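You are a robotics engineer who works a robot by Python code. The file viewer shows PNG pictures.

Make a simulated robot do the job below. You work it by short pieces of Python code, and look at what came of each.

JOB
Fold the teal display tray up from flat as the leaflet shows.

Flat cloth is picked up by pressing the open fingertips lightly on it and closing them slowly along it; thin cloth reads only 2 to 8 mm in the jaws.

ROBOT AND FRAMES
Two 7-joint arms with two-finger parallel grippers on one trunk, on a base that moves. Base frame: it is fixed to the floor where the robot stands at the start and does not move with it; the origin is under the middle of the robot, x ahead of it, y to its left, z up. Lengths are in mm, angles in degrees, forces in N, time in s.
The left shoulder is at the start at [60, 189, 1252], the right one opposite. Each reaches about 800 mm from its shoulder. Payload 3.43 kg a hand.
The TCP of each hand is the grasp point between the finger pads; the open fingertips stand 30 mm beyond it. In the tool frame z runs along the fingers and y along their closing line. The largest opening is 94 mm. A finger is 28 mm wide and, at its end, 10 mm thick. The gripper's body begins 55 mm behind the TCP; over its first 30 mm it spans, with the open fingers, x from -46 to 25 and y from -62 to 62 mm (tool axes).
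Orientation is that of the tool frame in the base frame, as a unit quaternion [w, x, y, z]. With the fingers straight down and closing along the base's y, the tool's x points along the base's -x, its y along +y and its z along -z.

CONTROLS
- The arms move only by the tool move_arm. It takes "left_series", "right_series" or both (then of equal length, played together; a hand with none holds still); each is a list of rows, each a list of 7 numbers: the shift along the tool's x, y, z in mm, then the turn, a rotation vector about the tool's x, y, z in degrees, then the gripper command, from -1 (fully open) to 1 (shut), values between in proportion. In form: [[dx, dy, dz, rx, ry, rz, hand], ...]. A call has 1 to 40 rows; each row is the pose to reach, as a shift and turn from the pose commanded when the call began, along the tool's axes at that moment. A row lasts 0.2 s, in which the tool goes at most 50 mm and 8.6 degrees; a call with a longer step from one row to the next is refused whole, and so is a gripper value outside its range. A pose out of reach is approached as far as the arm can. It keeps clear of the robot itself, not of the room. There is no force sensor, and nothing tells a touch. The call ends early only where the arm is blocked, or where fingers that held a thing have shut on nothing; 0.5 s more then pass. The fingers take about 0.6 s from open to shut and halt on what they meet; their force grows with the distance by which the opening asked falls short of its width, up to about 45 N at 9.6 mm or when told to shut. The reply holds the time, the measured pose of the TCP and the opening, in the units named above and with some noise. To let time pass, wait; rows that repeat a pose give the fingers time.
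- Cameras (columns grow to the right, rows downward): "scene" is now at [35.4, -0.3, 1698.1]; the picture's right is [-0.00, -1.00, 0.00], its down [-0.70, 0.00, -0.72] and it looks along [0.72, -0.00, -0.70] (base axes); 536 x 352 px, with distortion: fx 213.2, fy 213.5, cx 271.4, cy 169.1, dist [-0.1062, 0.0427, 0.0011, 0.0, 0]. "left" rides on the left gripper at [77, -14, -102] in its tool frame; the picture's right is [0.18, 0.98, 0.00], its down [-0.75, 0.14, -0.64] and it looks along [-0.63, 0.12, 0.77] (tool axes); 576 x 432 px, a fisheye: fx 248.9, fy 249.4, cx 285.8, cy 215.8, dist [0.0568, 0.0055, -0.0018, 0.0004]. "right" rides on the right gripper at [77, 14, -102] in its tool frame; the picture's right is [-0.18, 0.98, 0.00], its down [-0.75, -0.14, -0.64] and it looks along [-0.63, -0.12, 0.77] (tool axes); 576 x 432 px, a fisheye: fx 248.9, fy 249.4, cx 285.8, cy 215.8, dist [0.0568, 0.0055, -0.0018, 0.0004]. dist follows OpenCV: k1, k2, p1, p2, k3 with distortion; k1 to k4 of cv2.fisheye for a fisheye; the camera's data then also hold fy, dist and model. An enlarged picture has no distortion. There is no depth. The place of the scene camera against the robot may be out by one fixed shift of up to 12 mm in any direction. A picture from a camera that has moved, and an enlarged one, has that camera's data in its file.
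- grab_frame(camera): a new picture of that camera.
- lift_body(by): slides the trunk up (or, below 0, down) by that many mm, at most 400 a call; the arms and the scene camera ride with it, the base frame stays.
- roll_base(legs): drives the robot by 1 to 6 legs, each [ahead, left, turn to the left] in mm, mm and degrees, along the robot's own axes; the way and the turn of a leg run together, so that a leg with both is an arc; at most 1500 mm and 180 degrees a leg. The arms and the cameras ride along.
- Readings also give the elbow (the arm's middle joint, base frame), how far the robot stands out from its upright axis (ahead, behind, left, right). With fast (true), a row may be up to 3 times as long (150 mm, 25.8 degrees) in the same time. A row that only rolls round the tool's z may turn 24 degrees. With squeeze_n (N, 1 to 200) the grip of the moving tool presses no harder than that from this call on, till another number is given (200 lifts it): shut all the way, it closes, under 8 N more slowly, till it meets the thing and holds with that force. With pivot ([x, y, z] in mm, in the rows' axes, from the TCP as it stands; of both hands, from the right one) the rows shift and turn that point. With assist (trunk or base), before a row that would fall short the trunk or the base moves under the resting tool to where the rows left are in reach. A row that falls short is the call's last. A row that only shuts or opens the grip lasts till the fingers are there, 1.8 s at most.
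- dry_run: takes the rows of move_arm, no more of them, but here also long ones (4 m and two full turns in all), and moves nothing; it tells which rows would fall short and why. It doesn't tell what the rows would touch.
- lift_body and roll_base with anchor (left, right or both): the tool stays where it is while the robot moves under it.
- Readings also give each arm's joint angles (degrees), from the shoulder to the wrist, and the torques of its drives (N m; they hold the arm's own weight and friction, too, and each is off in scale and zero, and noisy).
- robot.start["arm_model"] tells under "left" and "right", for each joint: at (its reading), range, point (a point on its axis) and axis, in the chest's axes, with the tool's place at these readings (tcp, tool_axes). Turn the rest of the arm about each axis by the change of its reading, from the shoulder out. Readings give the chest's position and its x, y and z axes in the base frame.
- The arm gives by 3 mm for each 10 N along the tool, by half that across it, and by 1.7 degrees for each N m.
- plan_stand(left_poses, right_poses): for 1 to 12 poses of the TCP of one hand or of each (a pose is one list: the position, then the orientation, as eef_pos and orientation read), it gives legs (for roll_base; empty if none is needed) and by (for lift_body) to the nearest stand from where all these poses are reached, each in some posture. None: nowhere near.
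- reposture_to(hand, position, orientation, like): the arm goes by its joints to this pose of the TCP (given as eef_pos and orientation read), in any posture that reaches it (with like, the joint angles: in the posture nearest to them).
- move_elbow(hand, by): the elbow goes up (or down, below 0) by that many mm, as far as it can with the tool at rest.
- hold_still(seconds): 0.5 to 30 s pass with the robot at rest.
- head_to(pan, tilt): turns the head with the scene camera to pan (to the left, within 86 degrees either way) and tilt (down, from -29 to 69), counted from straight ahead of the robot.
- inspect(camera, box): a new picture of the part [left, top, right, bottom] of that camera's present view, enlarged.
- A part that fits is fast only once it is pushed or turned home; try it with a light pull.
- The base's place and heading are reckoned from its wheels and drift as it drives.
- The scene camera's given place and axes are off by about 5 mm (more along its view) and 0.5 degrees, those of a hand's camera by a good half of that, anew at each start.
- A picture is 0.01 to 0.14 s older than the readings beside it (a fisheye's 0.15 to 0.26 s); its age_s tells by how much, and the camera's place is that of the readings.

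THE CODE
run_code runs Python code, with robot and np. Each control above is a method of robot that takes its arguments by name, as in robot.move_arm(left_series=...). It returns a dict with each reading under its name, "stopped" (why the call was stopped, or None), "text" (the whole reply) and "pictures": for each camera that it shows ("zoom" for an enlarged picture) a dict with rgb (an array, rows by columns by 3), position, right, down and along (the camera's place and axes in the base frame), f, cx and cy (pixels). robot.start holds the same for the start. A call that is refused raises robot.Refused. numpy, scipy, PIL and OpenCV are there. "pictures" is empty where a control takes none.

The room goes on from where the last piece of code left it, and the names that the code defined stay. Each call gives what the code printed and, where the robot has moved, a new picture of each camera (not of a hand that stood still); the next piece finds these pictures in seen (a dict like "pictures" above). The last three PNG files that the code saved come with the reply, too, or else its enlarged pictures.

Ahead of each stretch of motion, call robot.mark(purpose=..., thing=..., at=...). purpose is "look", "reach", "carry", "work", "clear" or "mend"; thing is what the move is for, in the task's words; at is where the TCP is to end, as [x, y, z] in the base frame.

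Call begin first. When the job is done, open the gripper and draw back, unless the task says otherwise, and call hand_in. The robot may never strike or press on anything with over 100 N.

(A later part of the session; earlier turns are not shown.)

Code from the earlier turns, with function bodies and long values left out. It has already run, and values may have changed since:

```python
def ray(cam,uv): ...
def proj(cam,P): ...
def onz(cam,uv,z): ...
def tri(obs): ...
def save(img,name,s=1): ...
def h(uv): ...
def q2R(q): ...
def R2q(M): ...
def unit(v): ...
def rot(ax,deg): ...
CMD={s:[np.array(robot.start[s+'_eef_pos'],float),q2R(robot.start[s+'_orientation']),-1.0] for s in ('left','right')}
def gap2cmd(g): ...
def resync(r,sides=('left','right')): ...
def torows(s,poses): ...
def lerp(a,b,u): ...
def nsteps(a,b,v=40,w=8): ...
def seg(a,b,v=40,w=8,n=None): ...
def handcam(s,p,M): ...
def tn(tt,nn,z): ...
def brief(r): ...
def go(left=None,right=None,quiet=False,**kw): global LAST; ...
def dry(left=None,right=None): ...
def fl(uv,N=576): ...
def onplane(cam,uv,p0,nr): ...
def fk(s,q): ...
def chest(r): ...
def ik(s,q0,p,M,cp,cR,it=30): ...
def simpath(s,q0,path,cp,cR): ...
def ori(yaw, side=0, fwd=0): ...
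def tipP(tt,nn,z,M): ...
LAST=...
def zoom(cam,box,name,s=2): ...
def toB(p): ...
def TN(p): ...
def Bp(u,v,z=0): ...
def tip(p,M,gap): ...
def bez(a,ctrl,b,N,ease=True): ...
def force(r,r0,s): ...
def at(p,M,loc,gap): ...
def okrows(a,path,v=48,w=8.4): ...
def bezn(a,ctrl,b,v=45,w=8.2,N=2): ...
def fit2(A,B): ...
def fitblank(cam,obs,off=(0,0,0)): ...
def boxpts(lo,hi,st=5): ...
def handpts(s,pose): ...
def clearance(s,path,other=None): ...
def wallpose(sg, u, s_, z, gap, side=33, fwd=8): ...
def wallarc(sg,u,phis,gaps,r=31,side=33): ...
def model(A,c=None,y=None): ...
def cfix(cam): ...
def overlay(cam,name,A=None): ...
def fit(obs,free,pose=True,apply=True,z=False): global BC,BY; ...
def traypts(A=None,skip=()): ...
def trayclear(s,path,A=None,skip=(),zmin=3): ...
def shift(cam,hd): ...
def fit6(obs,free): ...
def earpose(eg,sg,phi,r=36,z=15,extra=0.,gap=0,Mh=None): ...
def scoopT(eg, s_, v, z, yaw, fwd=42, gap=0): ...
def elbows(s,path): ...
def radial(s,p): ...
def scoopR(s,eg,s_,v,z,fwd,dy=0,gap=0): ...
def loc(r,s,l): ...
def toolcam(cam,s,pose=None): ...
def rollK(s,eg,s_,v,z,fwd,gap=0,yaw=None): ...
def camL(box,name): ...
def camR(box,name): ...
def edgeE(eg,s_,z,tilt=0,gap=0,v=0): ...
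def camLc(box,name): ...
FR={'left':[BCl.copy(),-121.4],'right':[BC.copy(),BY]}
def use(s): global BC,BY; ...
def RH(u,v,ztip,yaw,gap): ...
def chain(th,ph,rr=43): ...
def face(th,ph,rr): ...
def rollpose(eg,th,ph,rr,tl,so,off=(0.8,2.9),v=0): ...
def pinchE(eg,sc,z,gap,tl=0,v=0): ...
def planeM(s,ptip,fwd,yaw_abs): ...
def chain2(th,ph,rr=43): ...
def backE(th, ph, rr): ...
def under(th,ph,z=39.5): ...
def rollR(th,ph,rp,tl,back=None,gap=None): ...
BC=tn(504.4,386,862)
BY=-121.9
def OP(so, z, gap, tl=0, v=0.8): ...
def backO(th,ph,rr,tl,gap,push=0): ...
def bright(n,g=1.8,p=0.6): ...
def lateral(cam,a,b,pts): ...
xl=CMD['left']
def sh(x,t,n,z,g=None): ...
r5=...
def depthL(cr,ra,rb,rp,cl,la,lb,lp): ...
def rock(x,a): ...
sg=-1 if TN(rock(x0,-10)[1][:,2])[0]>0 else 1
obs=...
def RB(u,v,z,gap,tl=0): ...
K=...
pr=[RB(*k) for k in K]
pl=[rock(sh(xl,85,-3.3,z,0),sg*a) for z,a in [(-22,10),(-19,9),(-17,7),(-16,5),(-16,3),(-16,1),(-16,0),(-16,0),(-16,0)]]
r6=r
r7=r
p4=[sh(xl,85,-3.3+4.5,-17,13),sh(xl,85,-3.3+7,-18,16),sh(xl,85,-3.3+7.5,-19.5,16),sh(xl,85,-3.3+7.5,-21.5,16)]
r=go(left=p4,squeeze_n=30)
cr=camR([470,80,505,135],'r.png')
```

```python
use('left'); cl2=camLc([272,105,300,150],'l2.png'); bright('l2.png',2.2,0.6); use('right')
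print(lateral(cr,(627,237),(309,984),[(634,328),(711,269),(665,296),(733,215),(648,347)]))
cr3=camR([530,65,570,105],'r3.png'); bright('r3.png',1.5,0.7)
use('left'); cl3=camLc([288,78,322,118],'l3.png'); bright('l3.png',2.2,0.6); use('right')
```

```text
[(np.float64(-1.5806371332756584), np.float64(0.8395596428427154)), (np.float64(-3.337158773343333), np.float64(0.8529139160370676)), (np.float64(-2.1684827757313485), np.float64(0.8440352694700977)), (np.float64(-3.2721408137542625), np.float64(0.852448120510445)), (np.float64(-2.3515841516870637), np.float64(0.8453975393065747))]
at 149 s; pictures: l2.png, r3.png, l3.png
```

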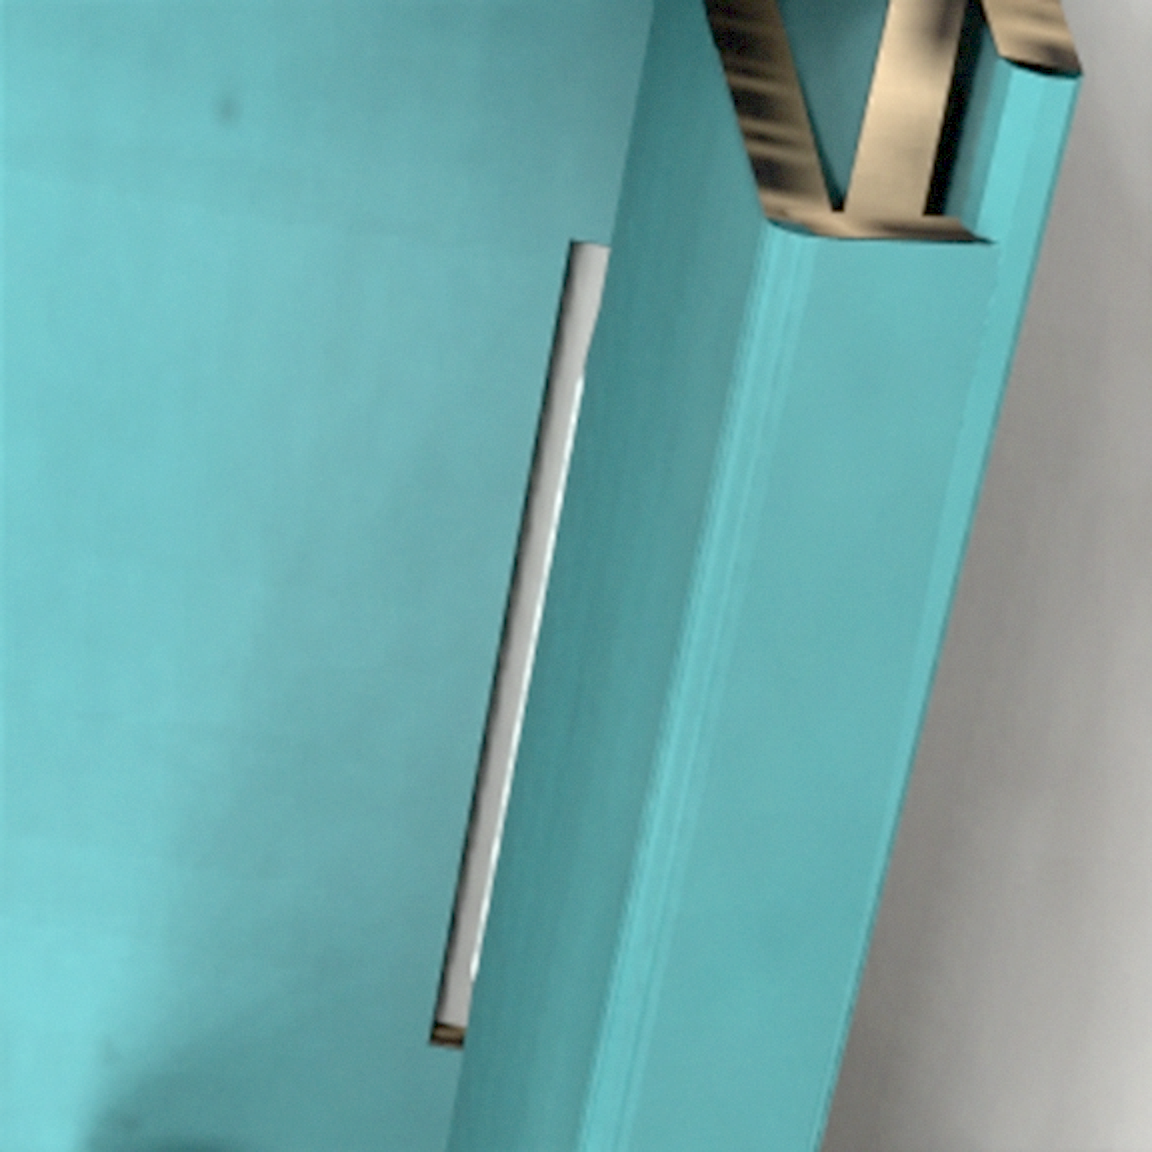

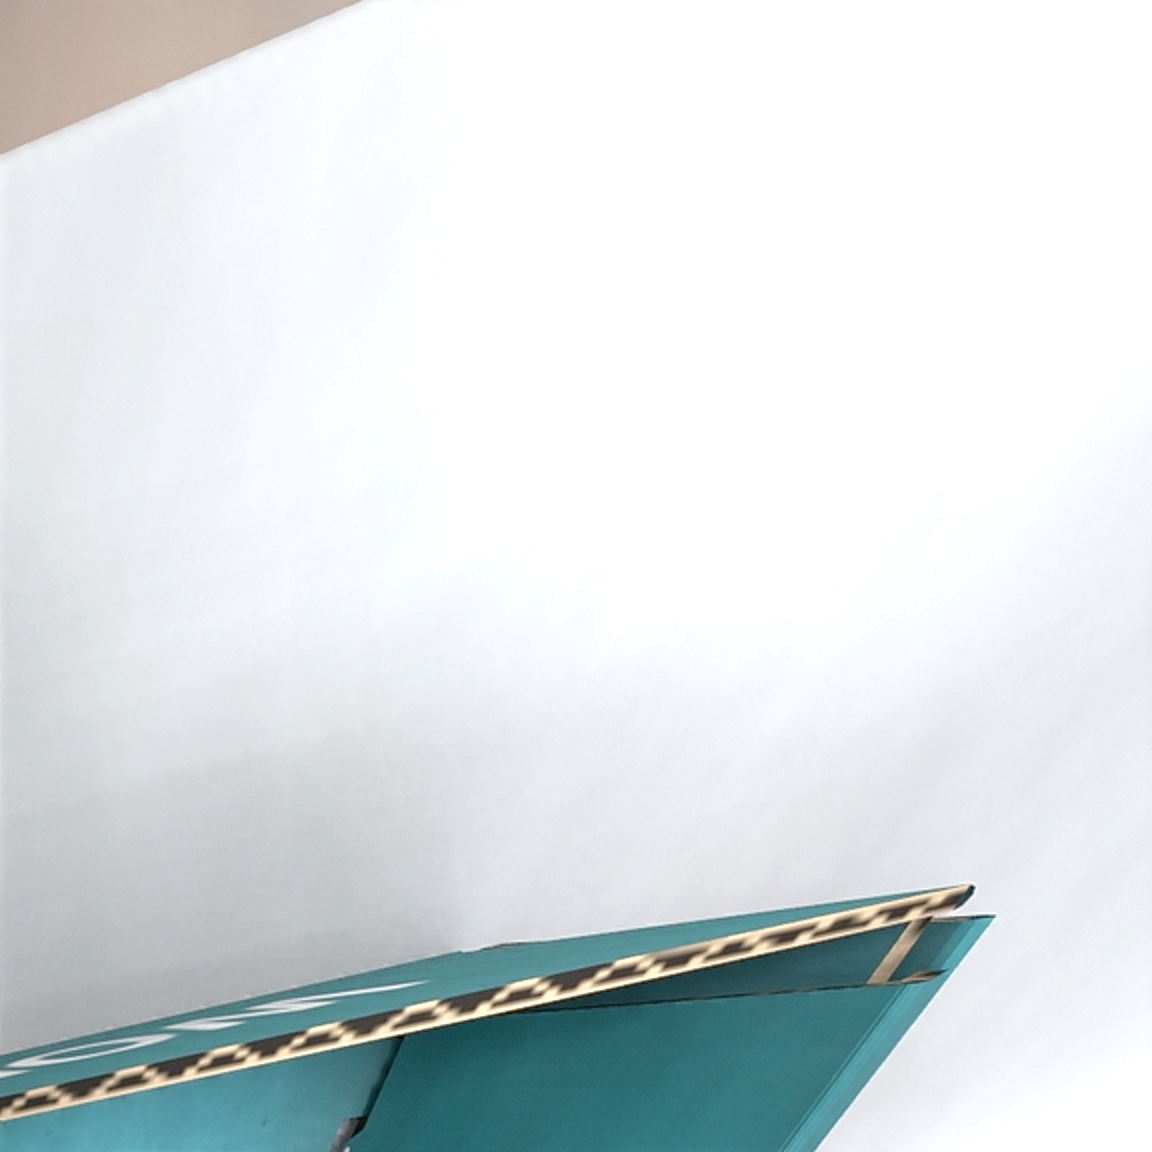

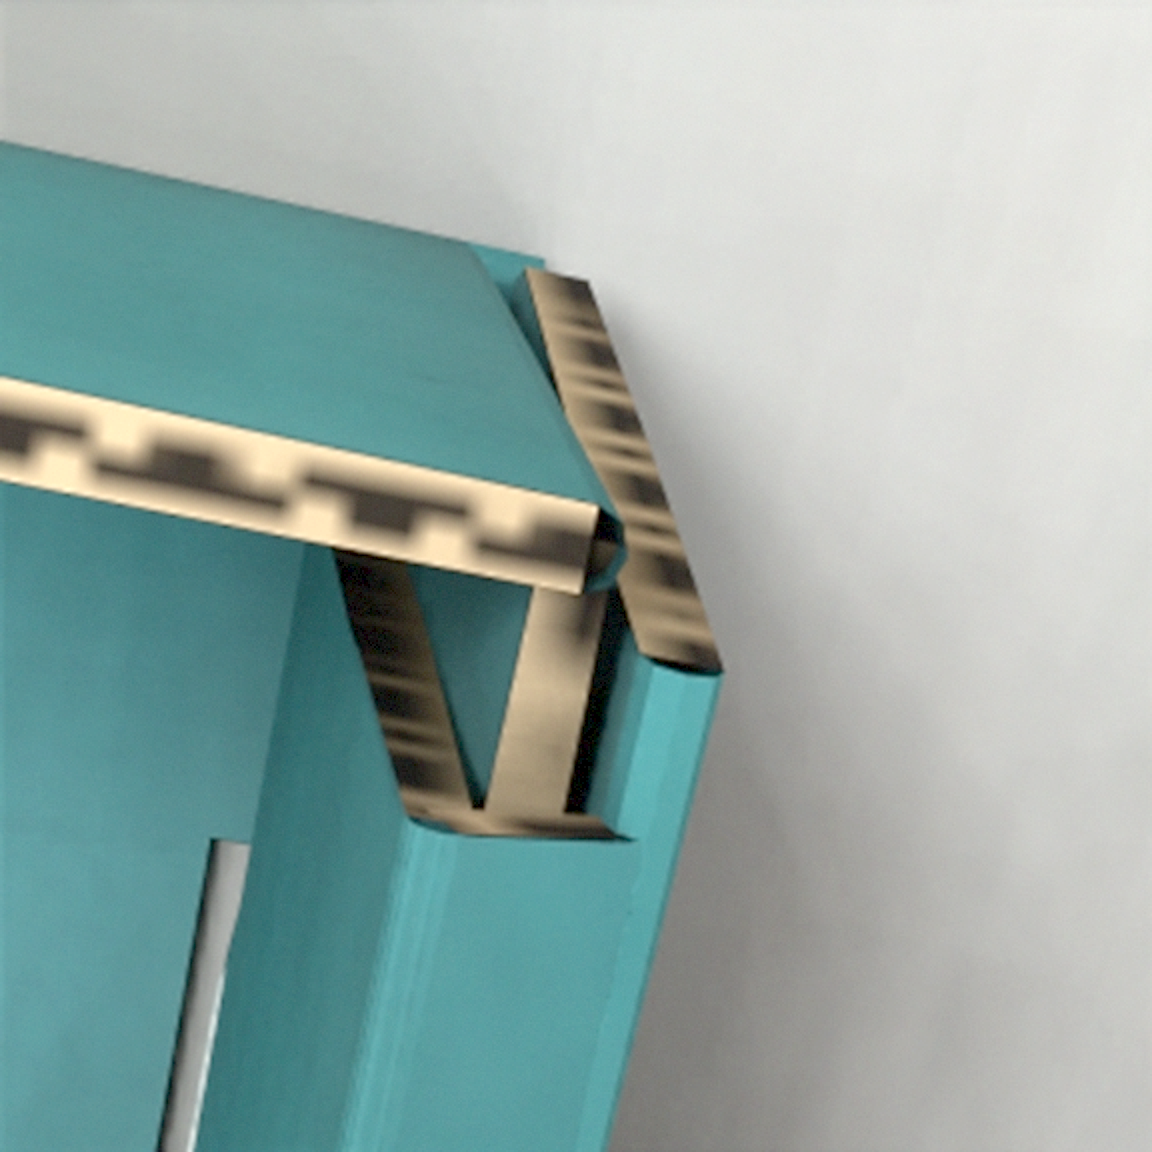

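```python
N0=-3.3
p4=[sh(xl,85,N0+2,-18,16),sh(xl,85,N0+1,-9,16),sh(xl,85,N0+2.5,0,16),sh(xl,85,N0+4.5,6,16),sh(xl,85,N0+8.5,7,16),sh(xl,85,N0+11,6.5,16)]
robot.mark(purpose="mend",thing="press the left inner wall out against the ears",at=[float(x) for x in p4[-1][0]])
r=go(left=p4)
print(force(r,r5,'left'),force(r,r7,'right'))
use('left'); cl=camLc([220,60,360,200],'l.png'); use('right')
cr=camR([470,80,505,135],'r.png'); bright('r.png',1.5,0.7)
cr2=camR([470,130,576,260],'r2.png'); bright('r2.png',1.3,0.7)
```

```text
t=150.5 stopped=None
 left: [756.6 128.8 919.7] err=[-3.3 -0.5  2.6] rerr=[-0.2  0.3 -0. ] gap=16.0 q=[-5.7, 67.6, 9.3, 67.0, 0.4, 36.2, -3.8] tq=[2.64, -18.9, -9.89, -3.52, -0.76, -0.02, -0.05]
 right: [685.1   8.9 891.6] err=[2.4 0.7 6.6] rerr=[ 1.1 -1.1  0.2] gap=80.4 q=[-22.1, 76.3, 3.5, 62.7, -0.6, 37.2, 32.3] tq=[1.31, -12.43, -5.3, -1.6, -0.67, 0.12, 0.07]
[-2.6 -5.  -1.3] [3.8 5.3 0.9]
at 151 s; pictures: scene, left, l.png, r.png, r2.png
```

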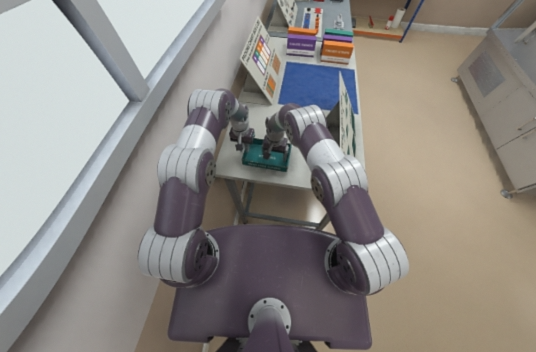

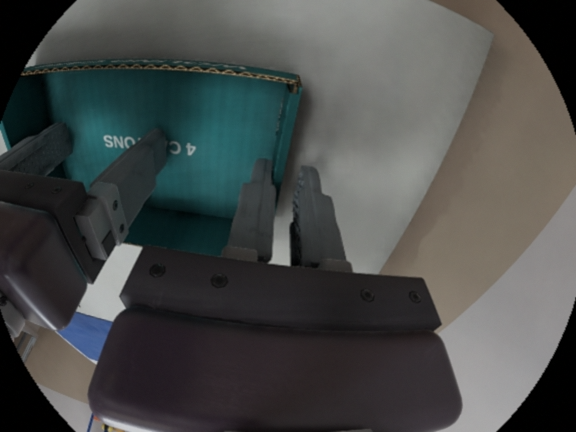

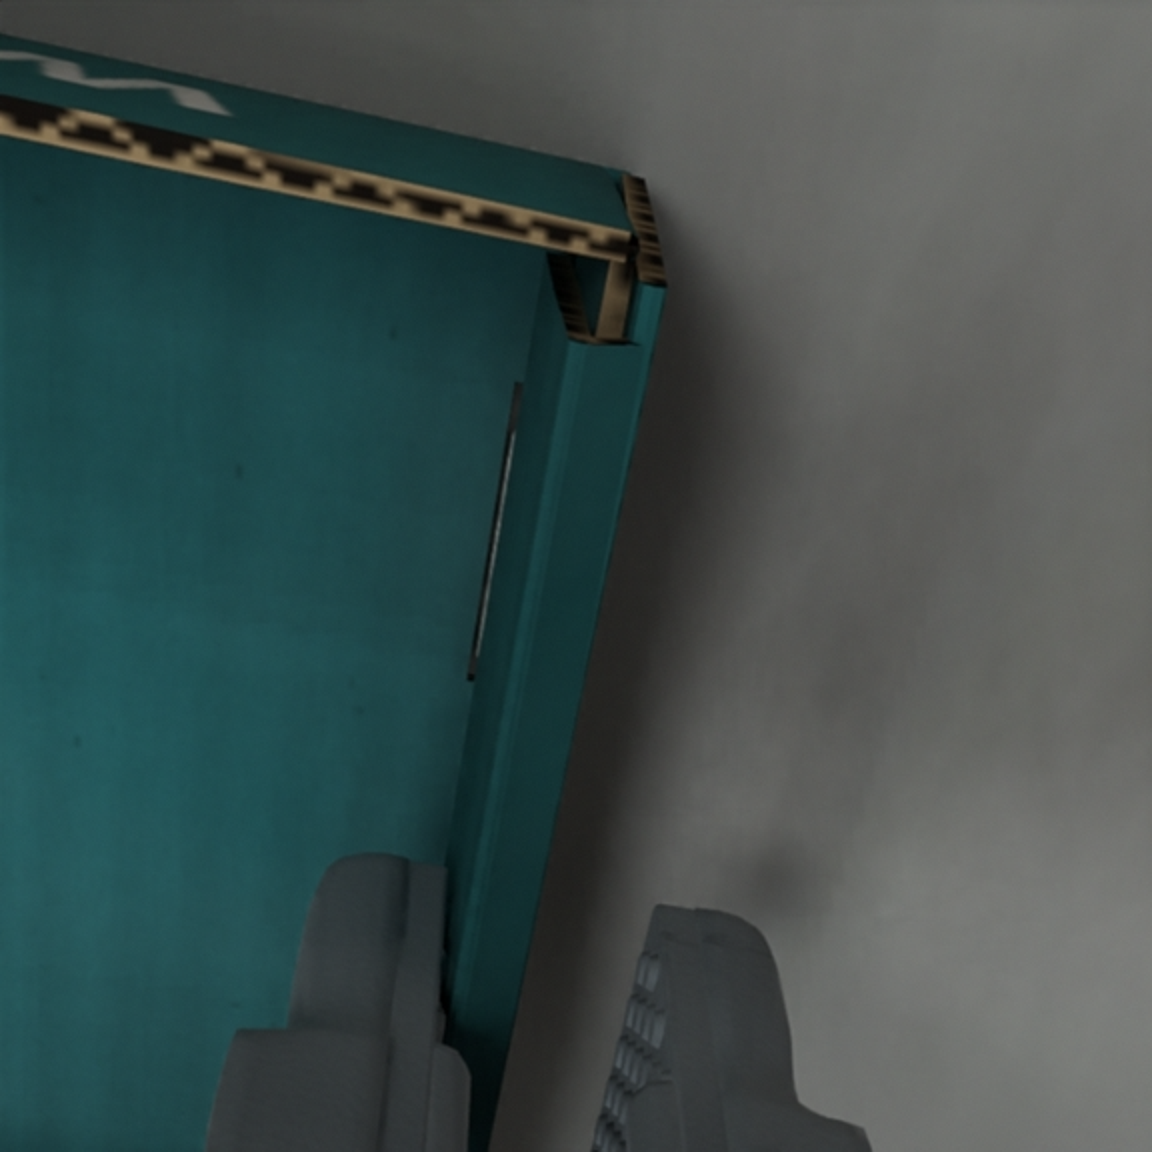

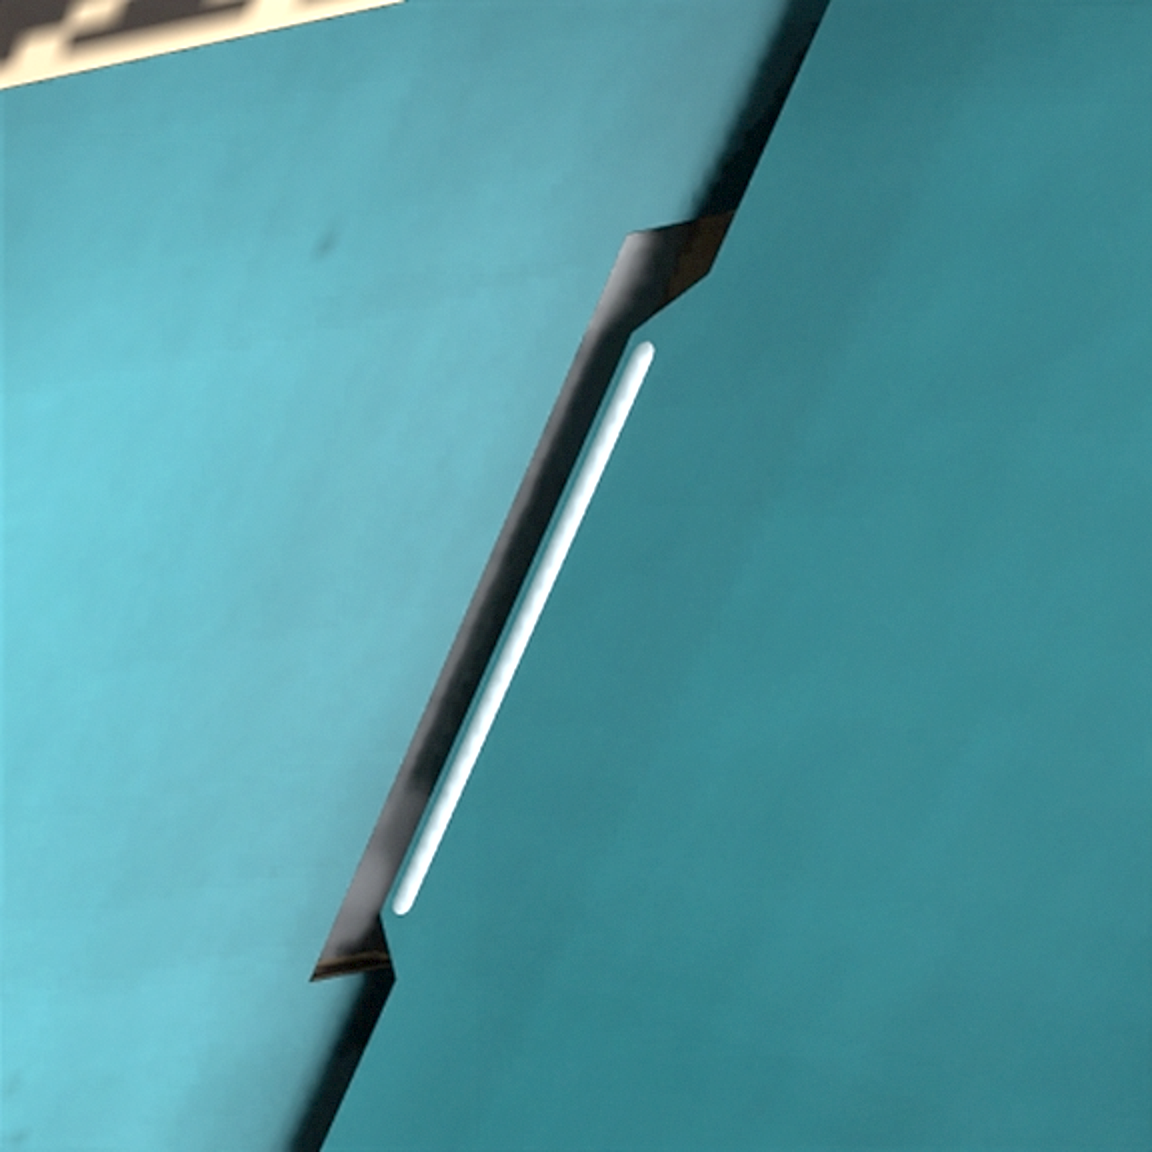

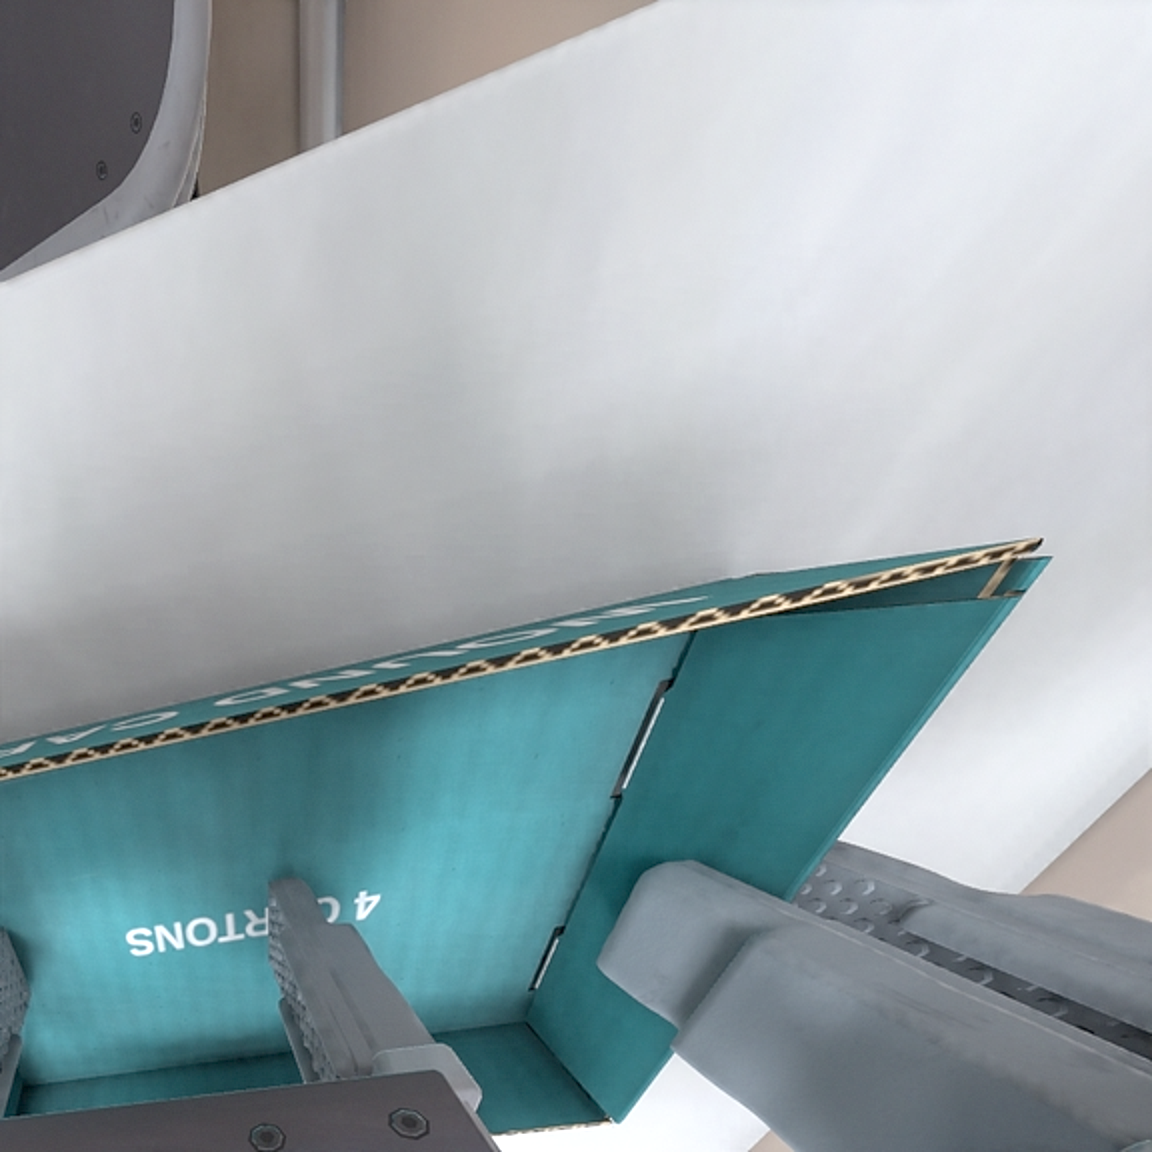

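```python
p4=[sh(xl,85,N0+12,3.5,16),sh(xl,85,N0+12.7,0.5,16),sh(xl,85,N0+13,-2.5,16)]
robot.mark(purpose="work",thing="press the top of the left inner wall down",at=[float(x) for x in p4[-1][0]])
r=go(left=p4)
print(force(r,r5,'left'),force(r,r7,'right'))
print([l for l in r['text'].split('\n') if 'click' in l.lower() or 'hear' in l.lower()])
use('left'); cl=camLc([220,60,360,200],'l.png'); use('right')
cr=camR([470,80,505,135],'r.png'); bright('r.png',1.5,0.7)
```

```text
t=151.4 stopped=None
 left: [755.1 127.1 913.9] err=[-5.8 -4.   5.8] rerr=[-0.1  0.1 -0. ] gap=16.6 q=[-5.6, 68.5, 9.2, 66.2, 0.4, 36.1, -3.8] tq=[4.9, -13.87, -7.05, -2.16, -1.3, -0.11, -0.03]
 right: [685.1   9.  891.6] err=[2.4 0.8 6.6] rerr=[ 1.  -1.2  0.2] gap=80.4 q=[-22.2, 76.6, 3.4, 62.4, -0.8, 37.2, 32.5] tq=[2.15, -11.96, -4.84, -1.11, -0.77, 0.59, 0.04]
[-4.8 -8.3  7.8] [ 5.7  6.1 -0.2]
[]
at 151 s; pictures: scene, left, l.png, r.png
```

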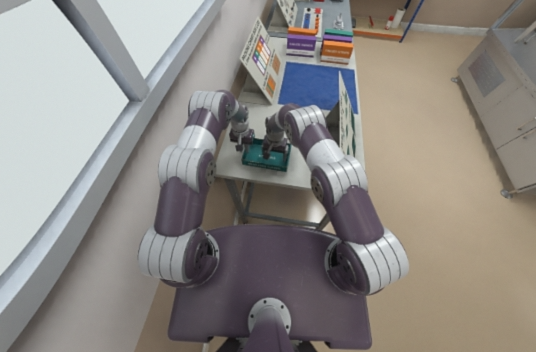

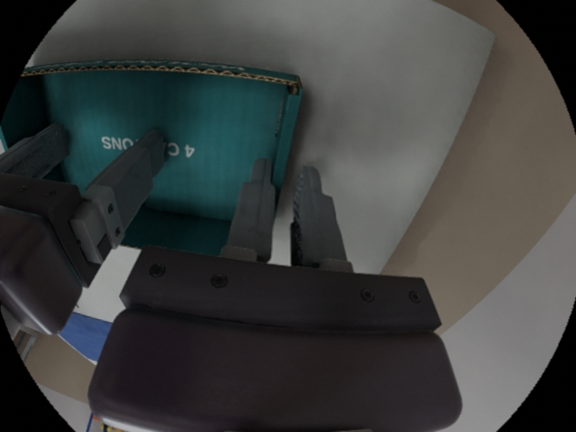

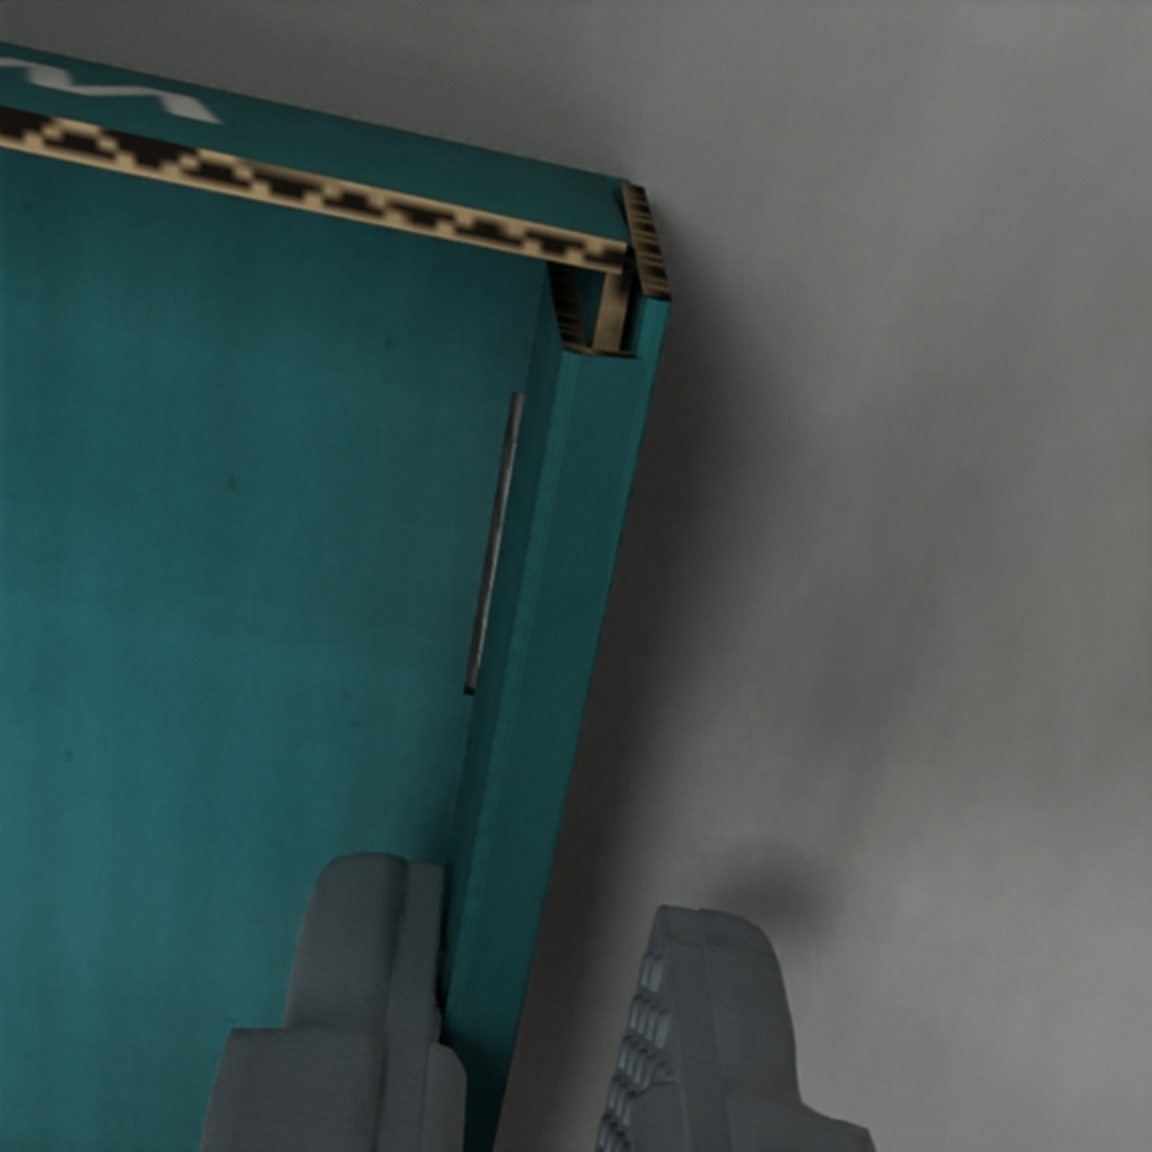

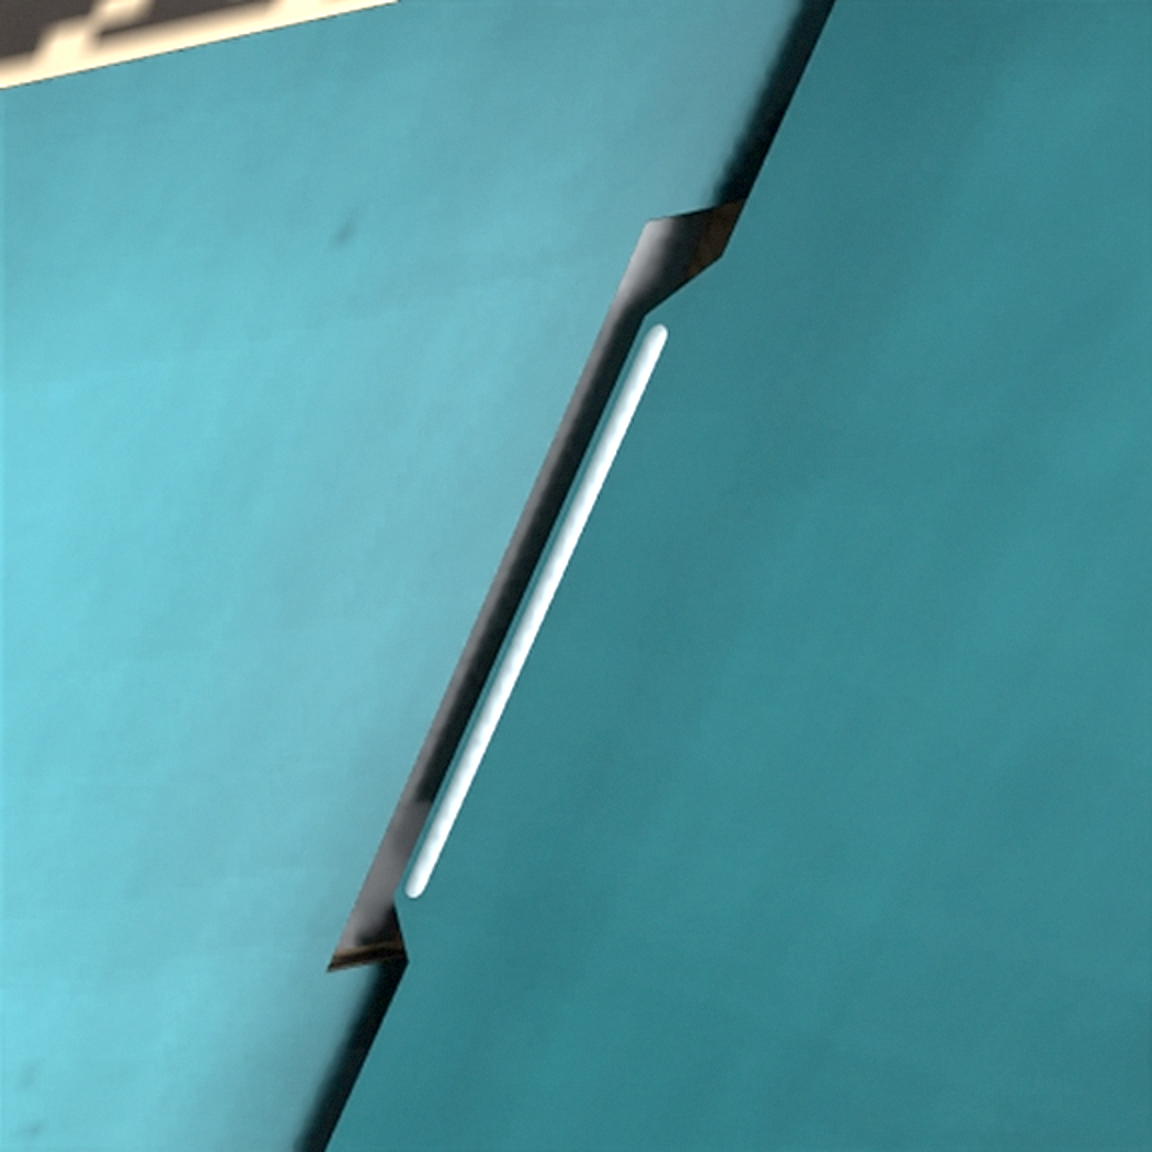

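```python
import inspect as _i
print(CMD)
print({k:LAST[k] for k in LAST if k not in ('text','pictures')})
gR0=camR([470,80,505,135],'r0.png')
gL0=camLc([220,60,360,200],'l0.png')
```

```text
{'left': [array([760.9, 131.1, 908.1]), array([[-0.9,  0.5,  0. ],
       [ 0.5,  0.9,  0. ],
       [ 0. ,  0. , -1. ]]), 0.6595744680851063], 'right': [array([682.7,   8.2, 885. ]), array([[-0.8,  0.5, -0. ],
       [ 0.5,  0.8, -0. ],
       [ 0. , -0. , -1. ]]), -0.7021276595744681]}
{'stopped': None, 'time_s': 151.4, 'left_eef_pos': [755.1, 127.1, 913.9], 'left_orientation': [-0.001, 0.271, 0.963, -0.001], 'left_finger_gap': 16.6, 'left_joint angles': [-5.6, 68.5, 9.2, 66.2, 0.4, 36.1, -3.8], 'left_joint torques': [4.9, -13.87, -7.05, -2.16, -1.3, -0.11, -0.03], 'left_elbow': [591.3, 217.4, 1319.8], 'right_eef_pos': [685.1, 9.0, 891.6], 'right_orientation': [0.004, 0.275, 0.961, -0.001], 'right_finger_gap': 80.4, 'right_joint angles': [-22.2, 76.6, 3.4, 62.4, -0.8, 37.2, 32.5], 'right_joint torques': [2.15, -11.96, -4.84, -1.11, -0.77, 0.59, 0.04], 'right_elbow': [492.0, 14.3, 1287.5], "left joints allow a turn about the tool's z of": [170.0, -170.0], 'trunk travel left (down, up)': [-832.0, 158.0], 'robot x, y, heading': [188.5, 209.4, -22.3], 'stands out': [604.0, 240.0, 266.0, 275.0], 'chest position': [190.7, 207.6, 1260.0], 'chest axes': [[0.9252, -0.3796, -0.0008], [0.3796, 0.9251, 0.0008], [0.0004, -0.001, 1.0]], 'head pan, tilt': [2.1, 59.9]}
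at 151 s; pictures: r0.png, l0.png
```

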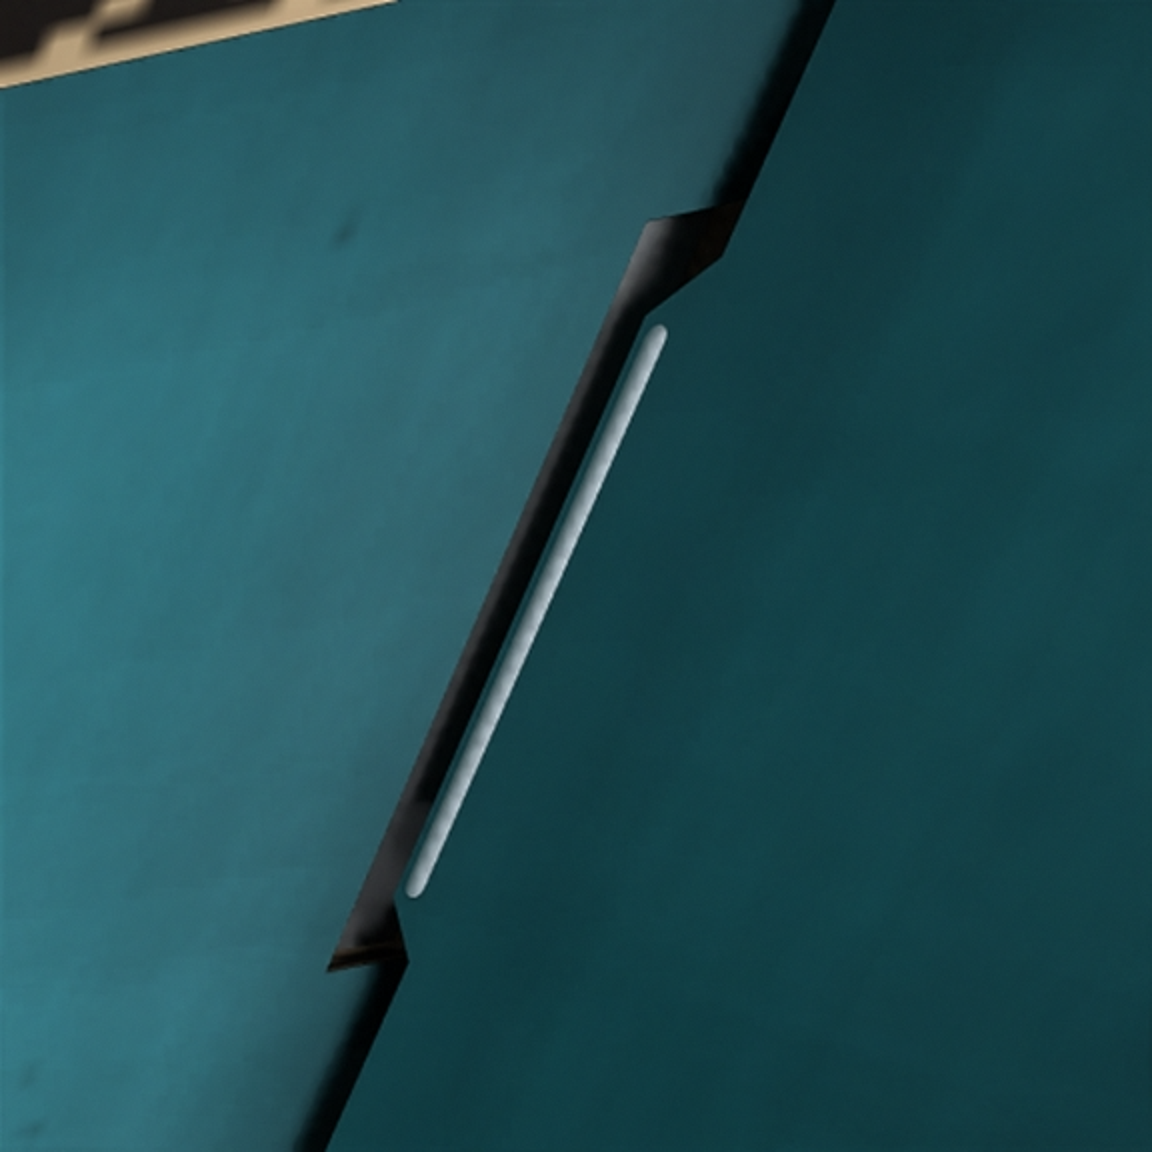

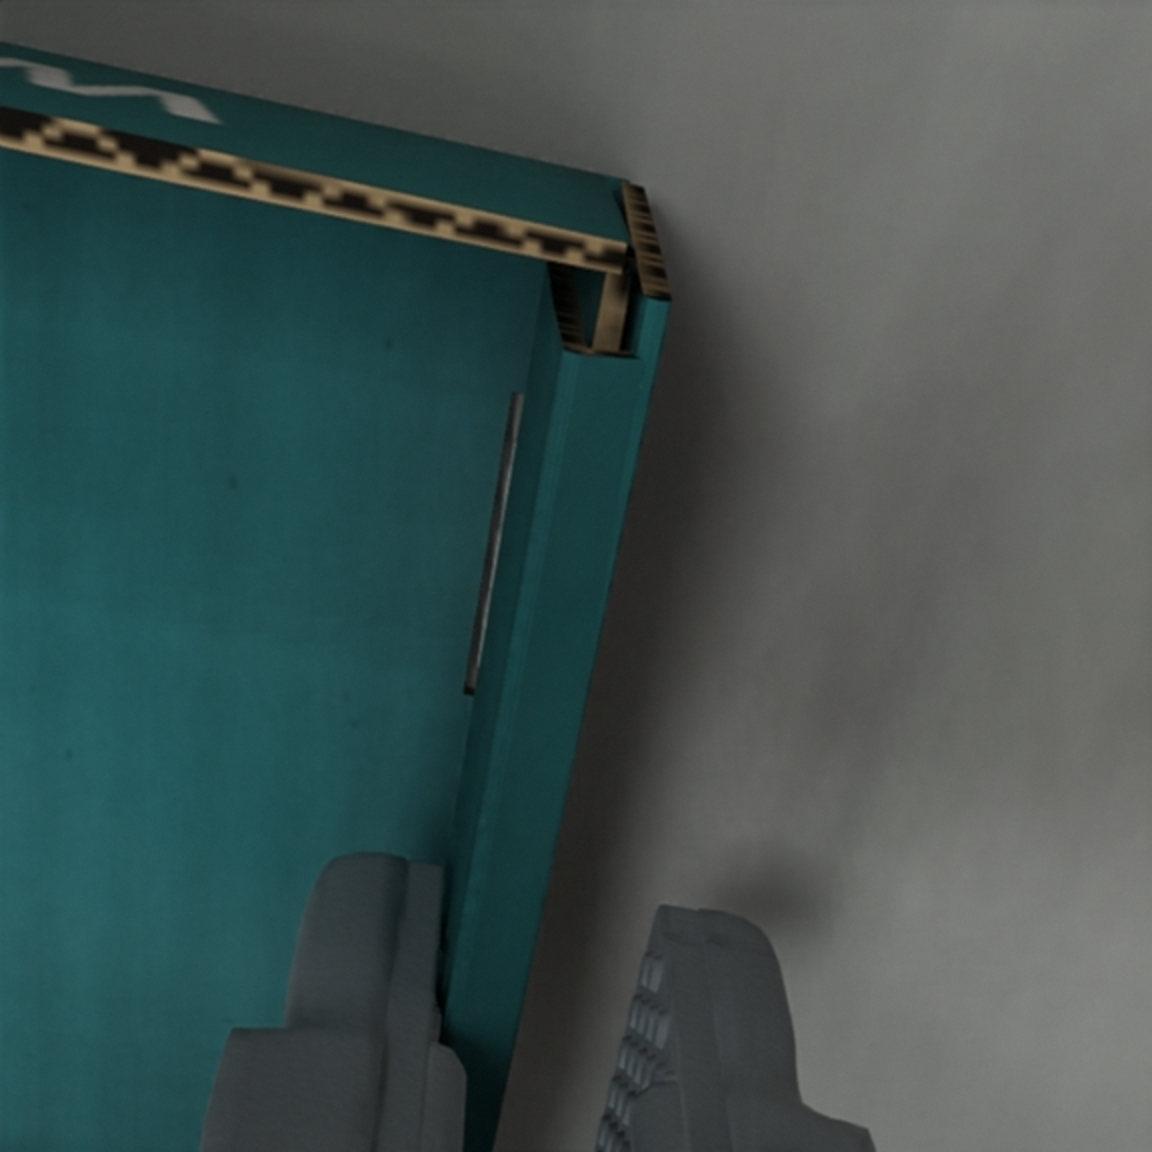

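```python
p=sh(xl,85,N0+13,-5.5,16)
print(CMD['left'][0],p[0])
robot.mark(purpose='work',thing='left inner wall: top down, tabs into slots',at=[float(v) for v in p[0]])
r=go(left=[sh(xl,85,N0+13,-4,16),p])
print(force(r,r5,'left'),TN(force(r,r5,'left')),force(r,r7,'right'))
gR0=camR([470,80,505,135],'r0.png')
gL0=camLc([220,60,360,200],'l0.png')
```

```text
[760.9 131.1 908.1] [760.9 131.1 905.1]
t=152.0 stopped=None
 left: [756.3 127.6 912.8] err=[-4.6 -3.5  7.7] rerr=[-0.2  0.1 -0. ] gap=17.1 q=[-5.6, 69.1, 9.2, 65.7, 0.3, 36.1, -3.8] tq=[5.37, -13.08, -6.36, -1.89, -1.45, -0.29, -0.01]
 right: [685.1   9.  891.6] err=[2.4 0.8 6.6] rerr=[ 0.8 -1.3 -0. ] gap=80.4 q=[-22.1, 76.6, 3.3, 62.4, -0.8, 37.2, 32.5] tq=[1.88, -11.79, -4.63, -1.19, -0.78, 0.62, 0.1]
[-6.  -8.9 10.5] [ -0.7 -10.7  10.5] [ 5.8  6.1 -0.2]
at 152 s; pictures: scene, r0.png, l0.png
```

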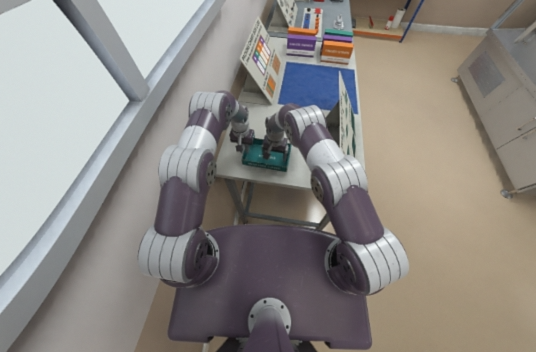

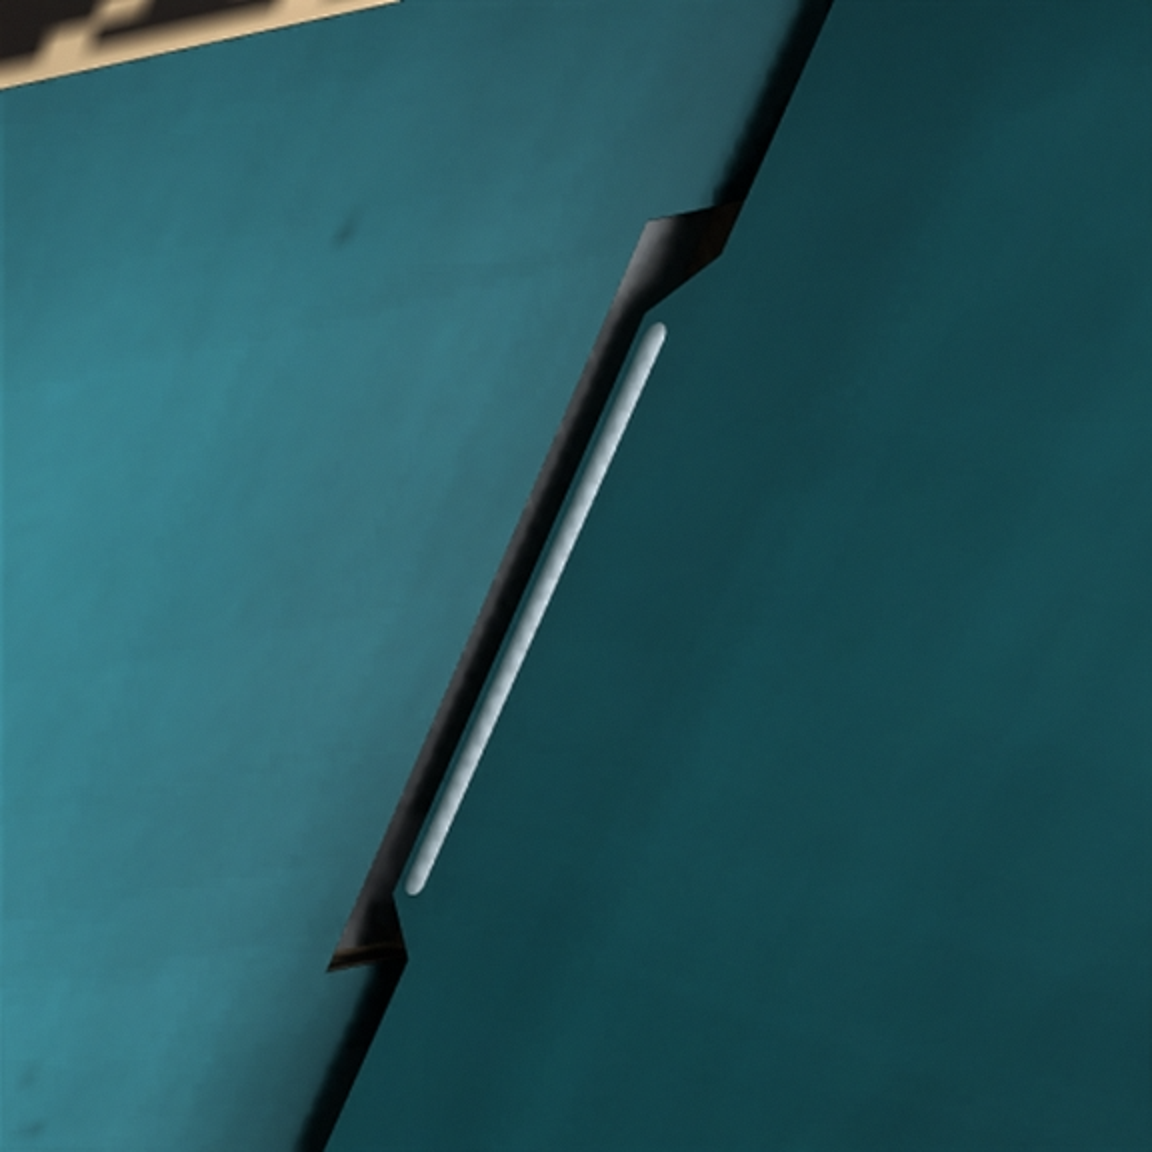

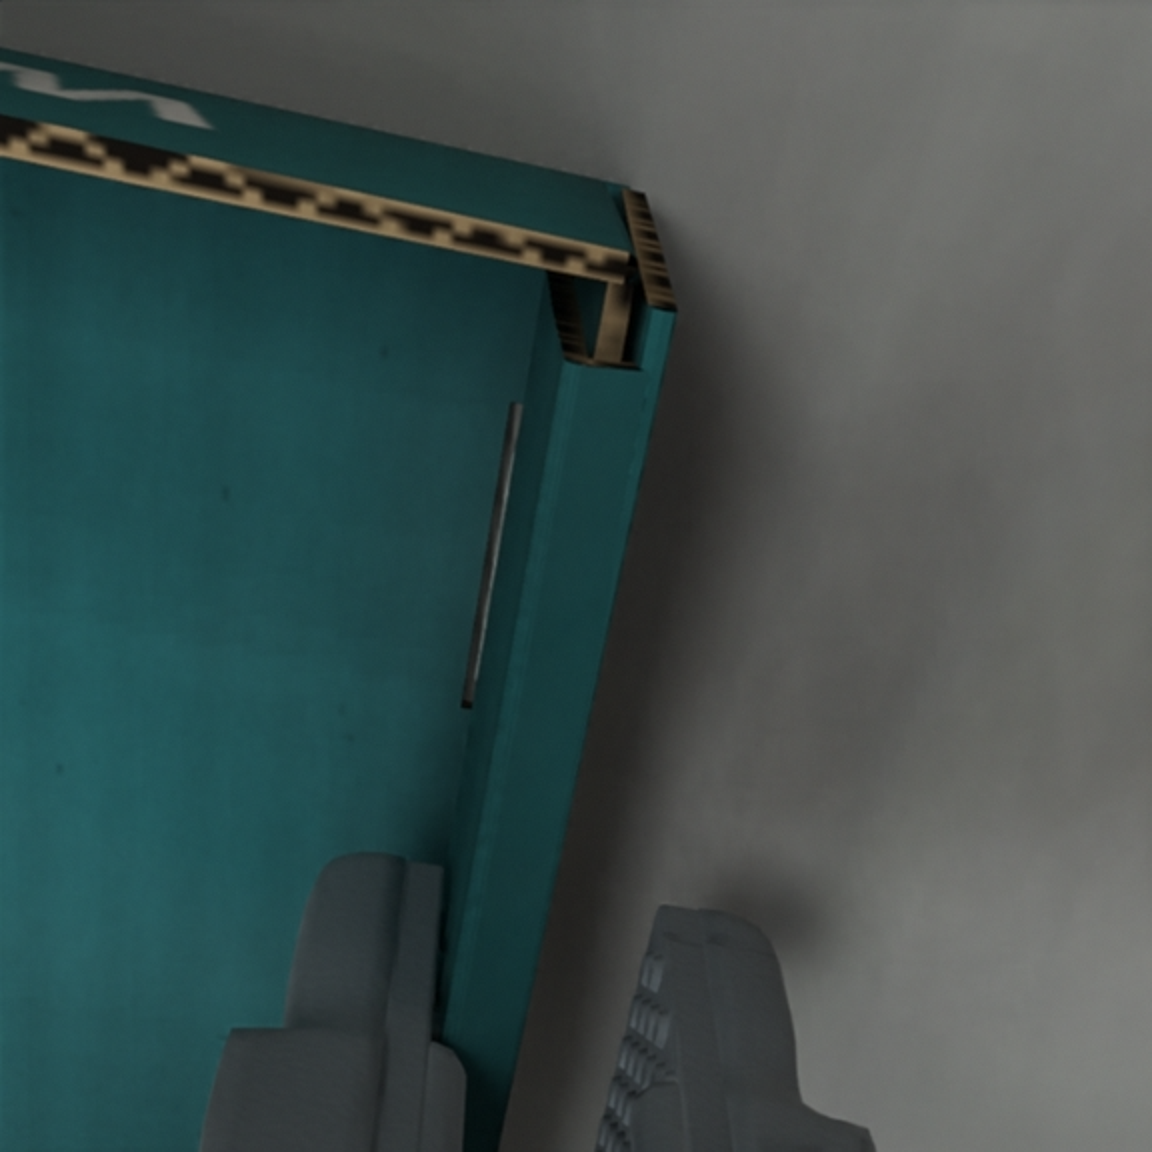

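```python
p=sh(xl,85,N0+12,-8.5,16)
robot.mark(purpose='work',thing='left inner wall: top down, tabs into slots',at=[float(v) for v in p[0]])
r=go(left=[sh(xl,85,N0+12.5,-7,16),p])
print(force(r,r5,'left'),TN(force(r,r5,'left')),force(r,r7,'right'))
gR0=camR([470,80,505,135],'r0.png')
gL0=camLc([220,60,360,200],'l0.png')
gR1=camR([400,40,576,260],'r1.png')
```

```text
t=152.7 stopped=None
 left: [756.6 127.4 910.6] err=[-3.8 -2.8  8.5] rerr=[-0.1  0.  -0.1] gap=16.7 q=[-5.6, 69.4, 9.2, 65.4, 0.3, 36.1, -3.8] tq=[3.85, -11.5, -6.1, -2.34, -1.23, -0.68, 0.02]
 right: [685.    9.1 891.6] err=[2.3 0.9 6.6] rerr=[ 0.8 -1.3 -0. ] gap=80.4 q=[-22.1, 76.7, 3.3, 62.2, -0.9, 37.3, 32.6] tq=[1.72, -12.35, -4.63, -0.67, -0.55, 0.68, 0.01]
[-6.7 -6.5 13.7] [-2.6 -9.  13.7] [ 6.3  4.6 -0.2]
at 153 s; pictures: scene, r0.png, l0.png, r1.png
```

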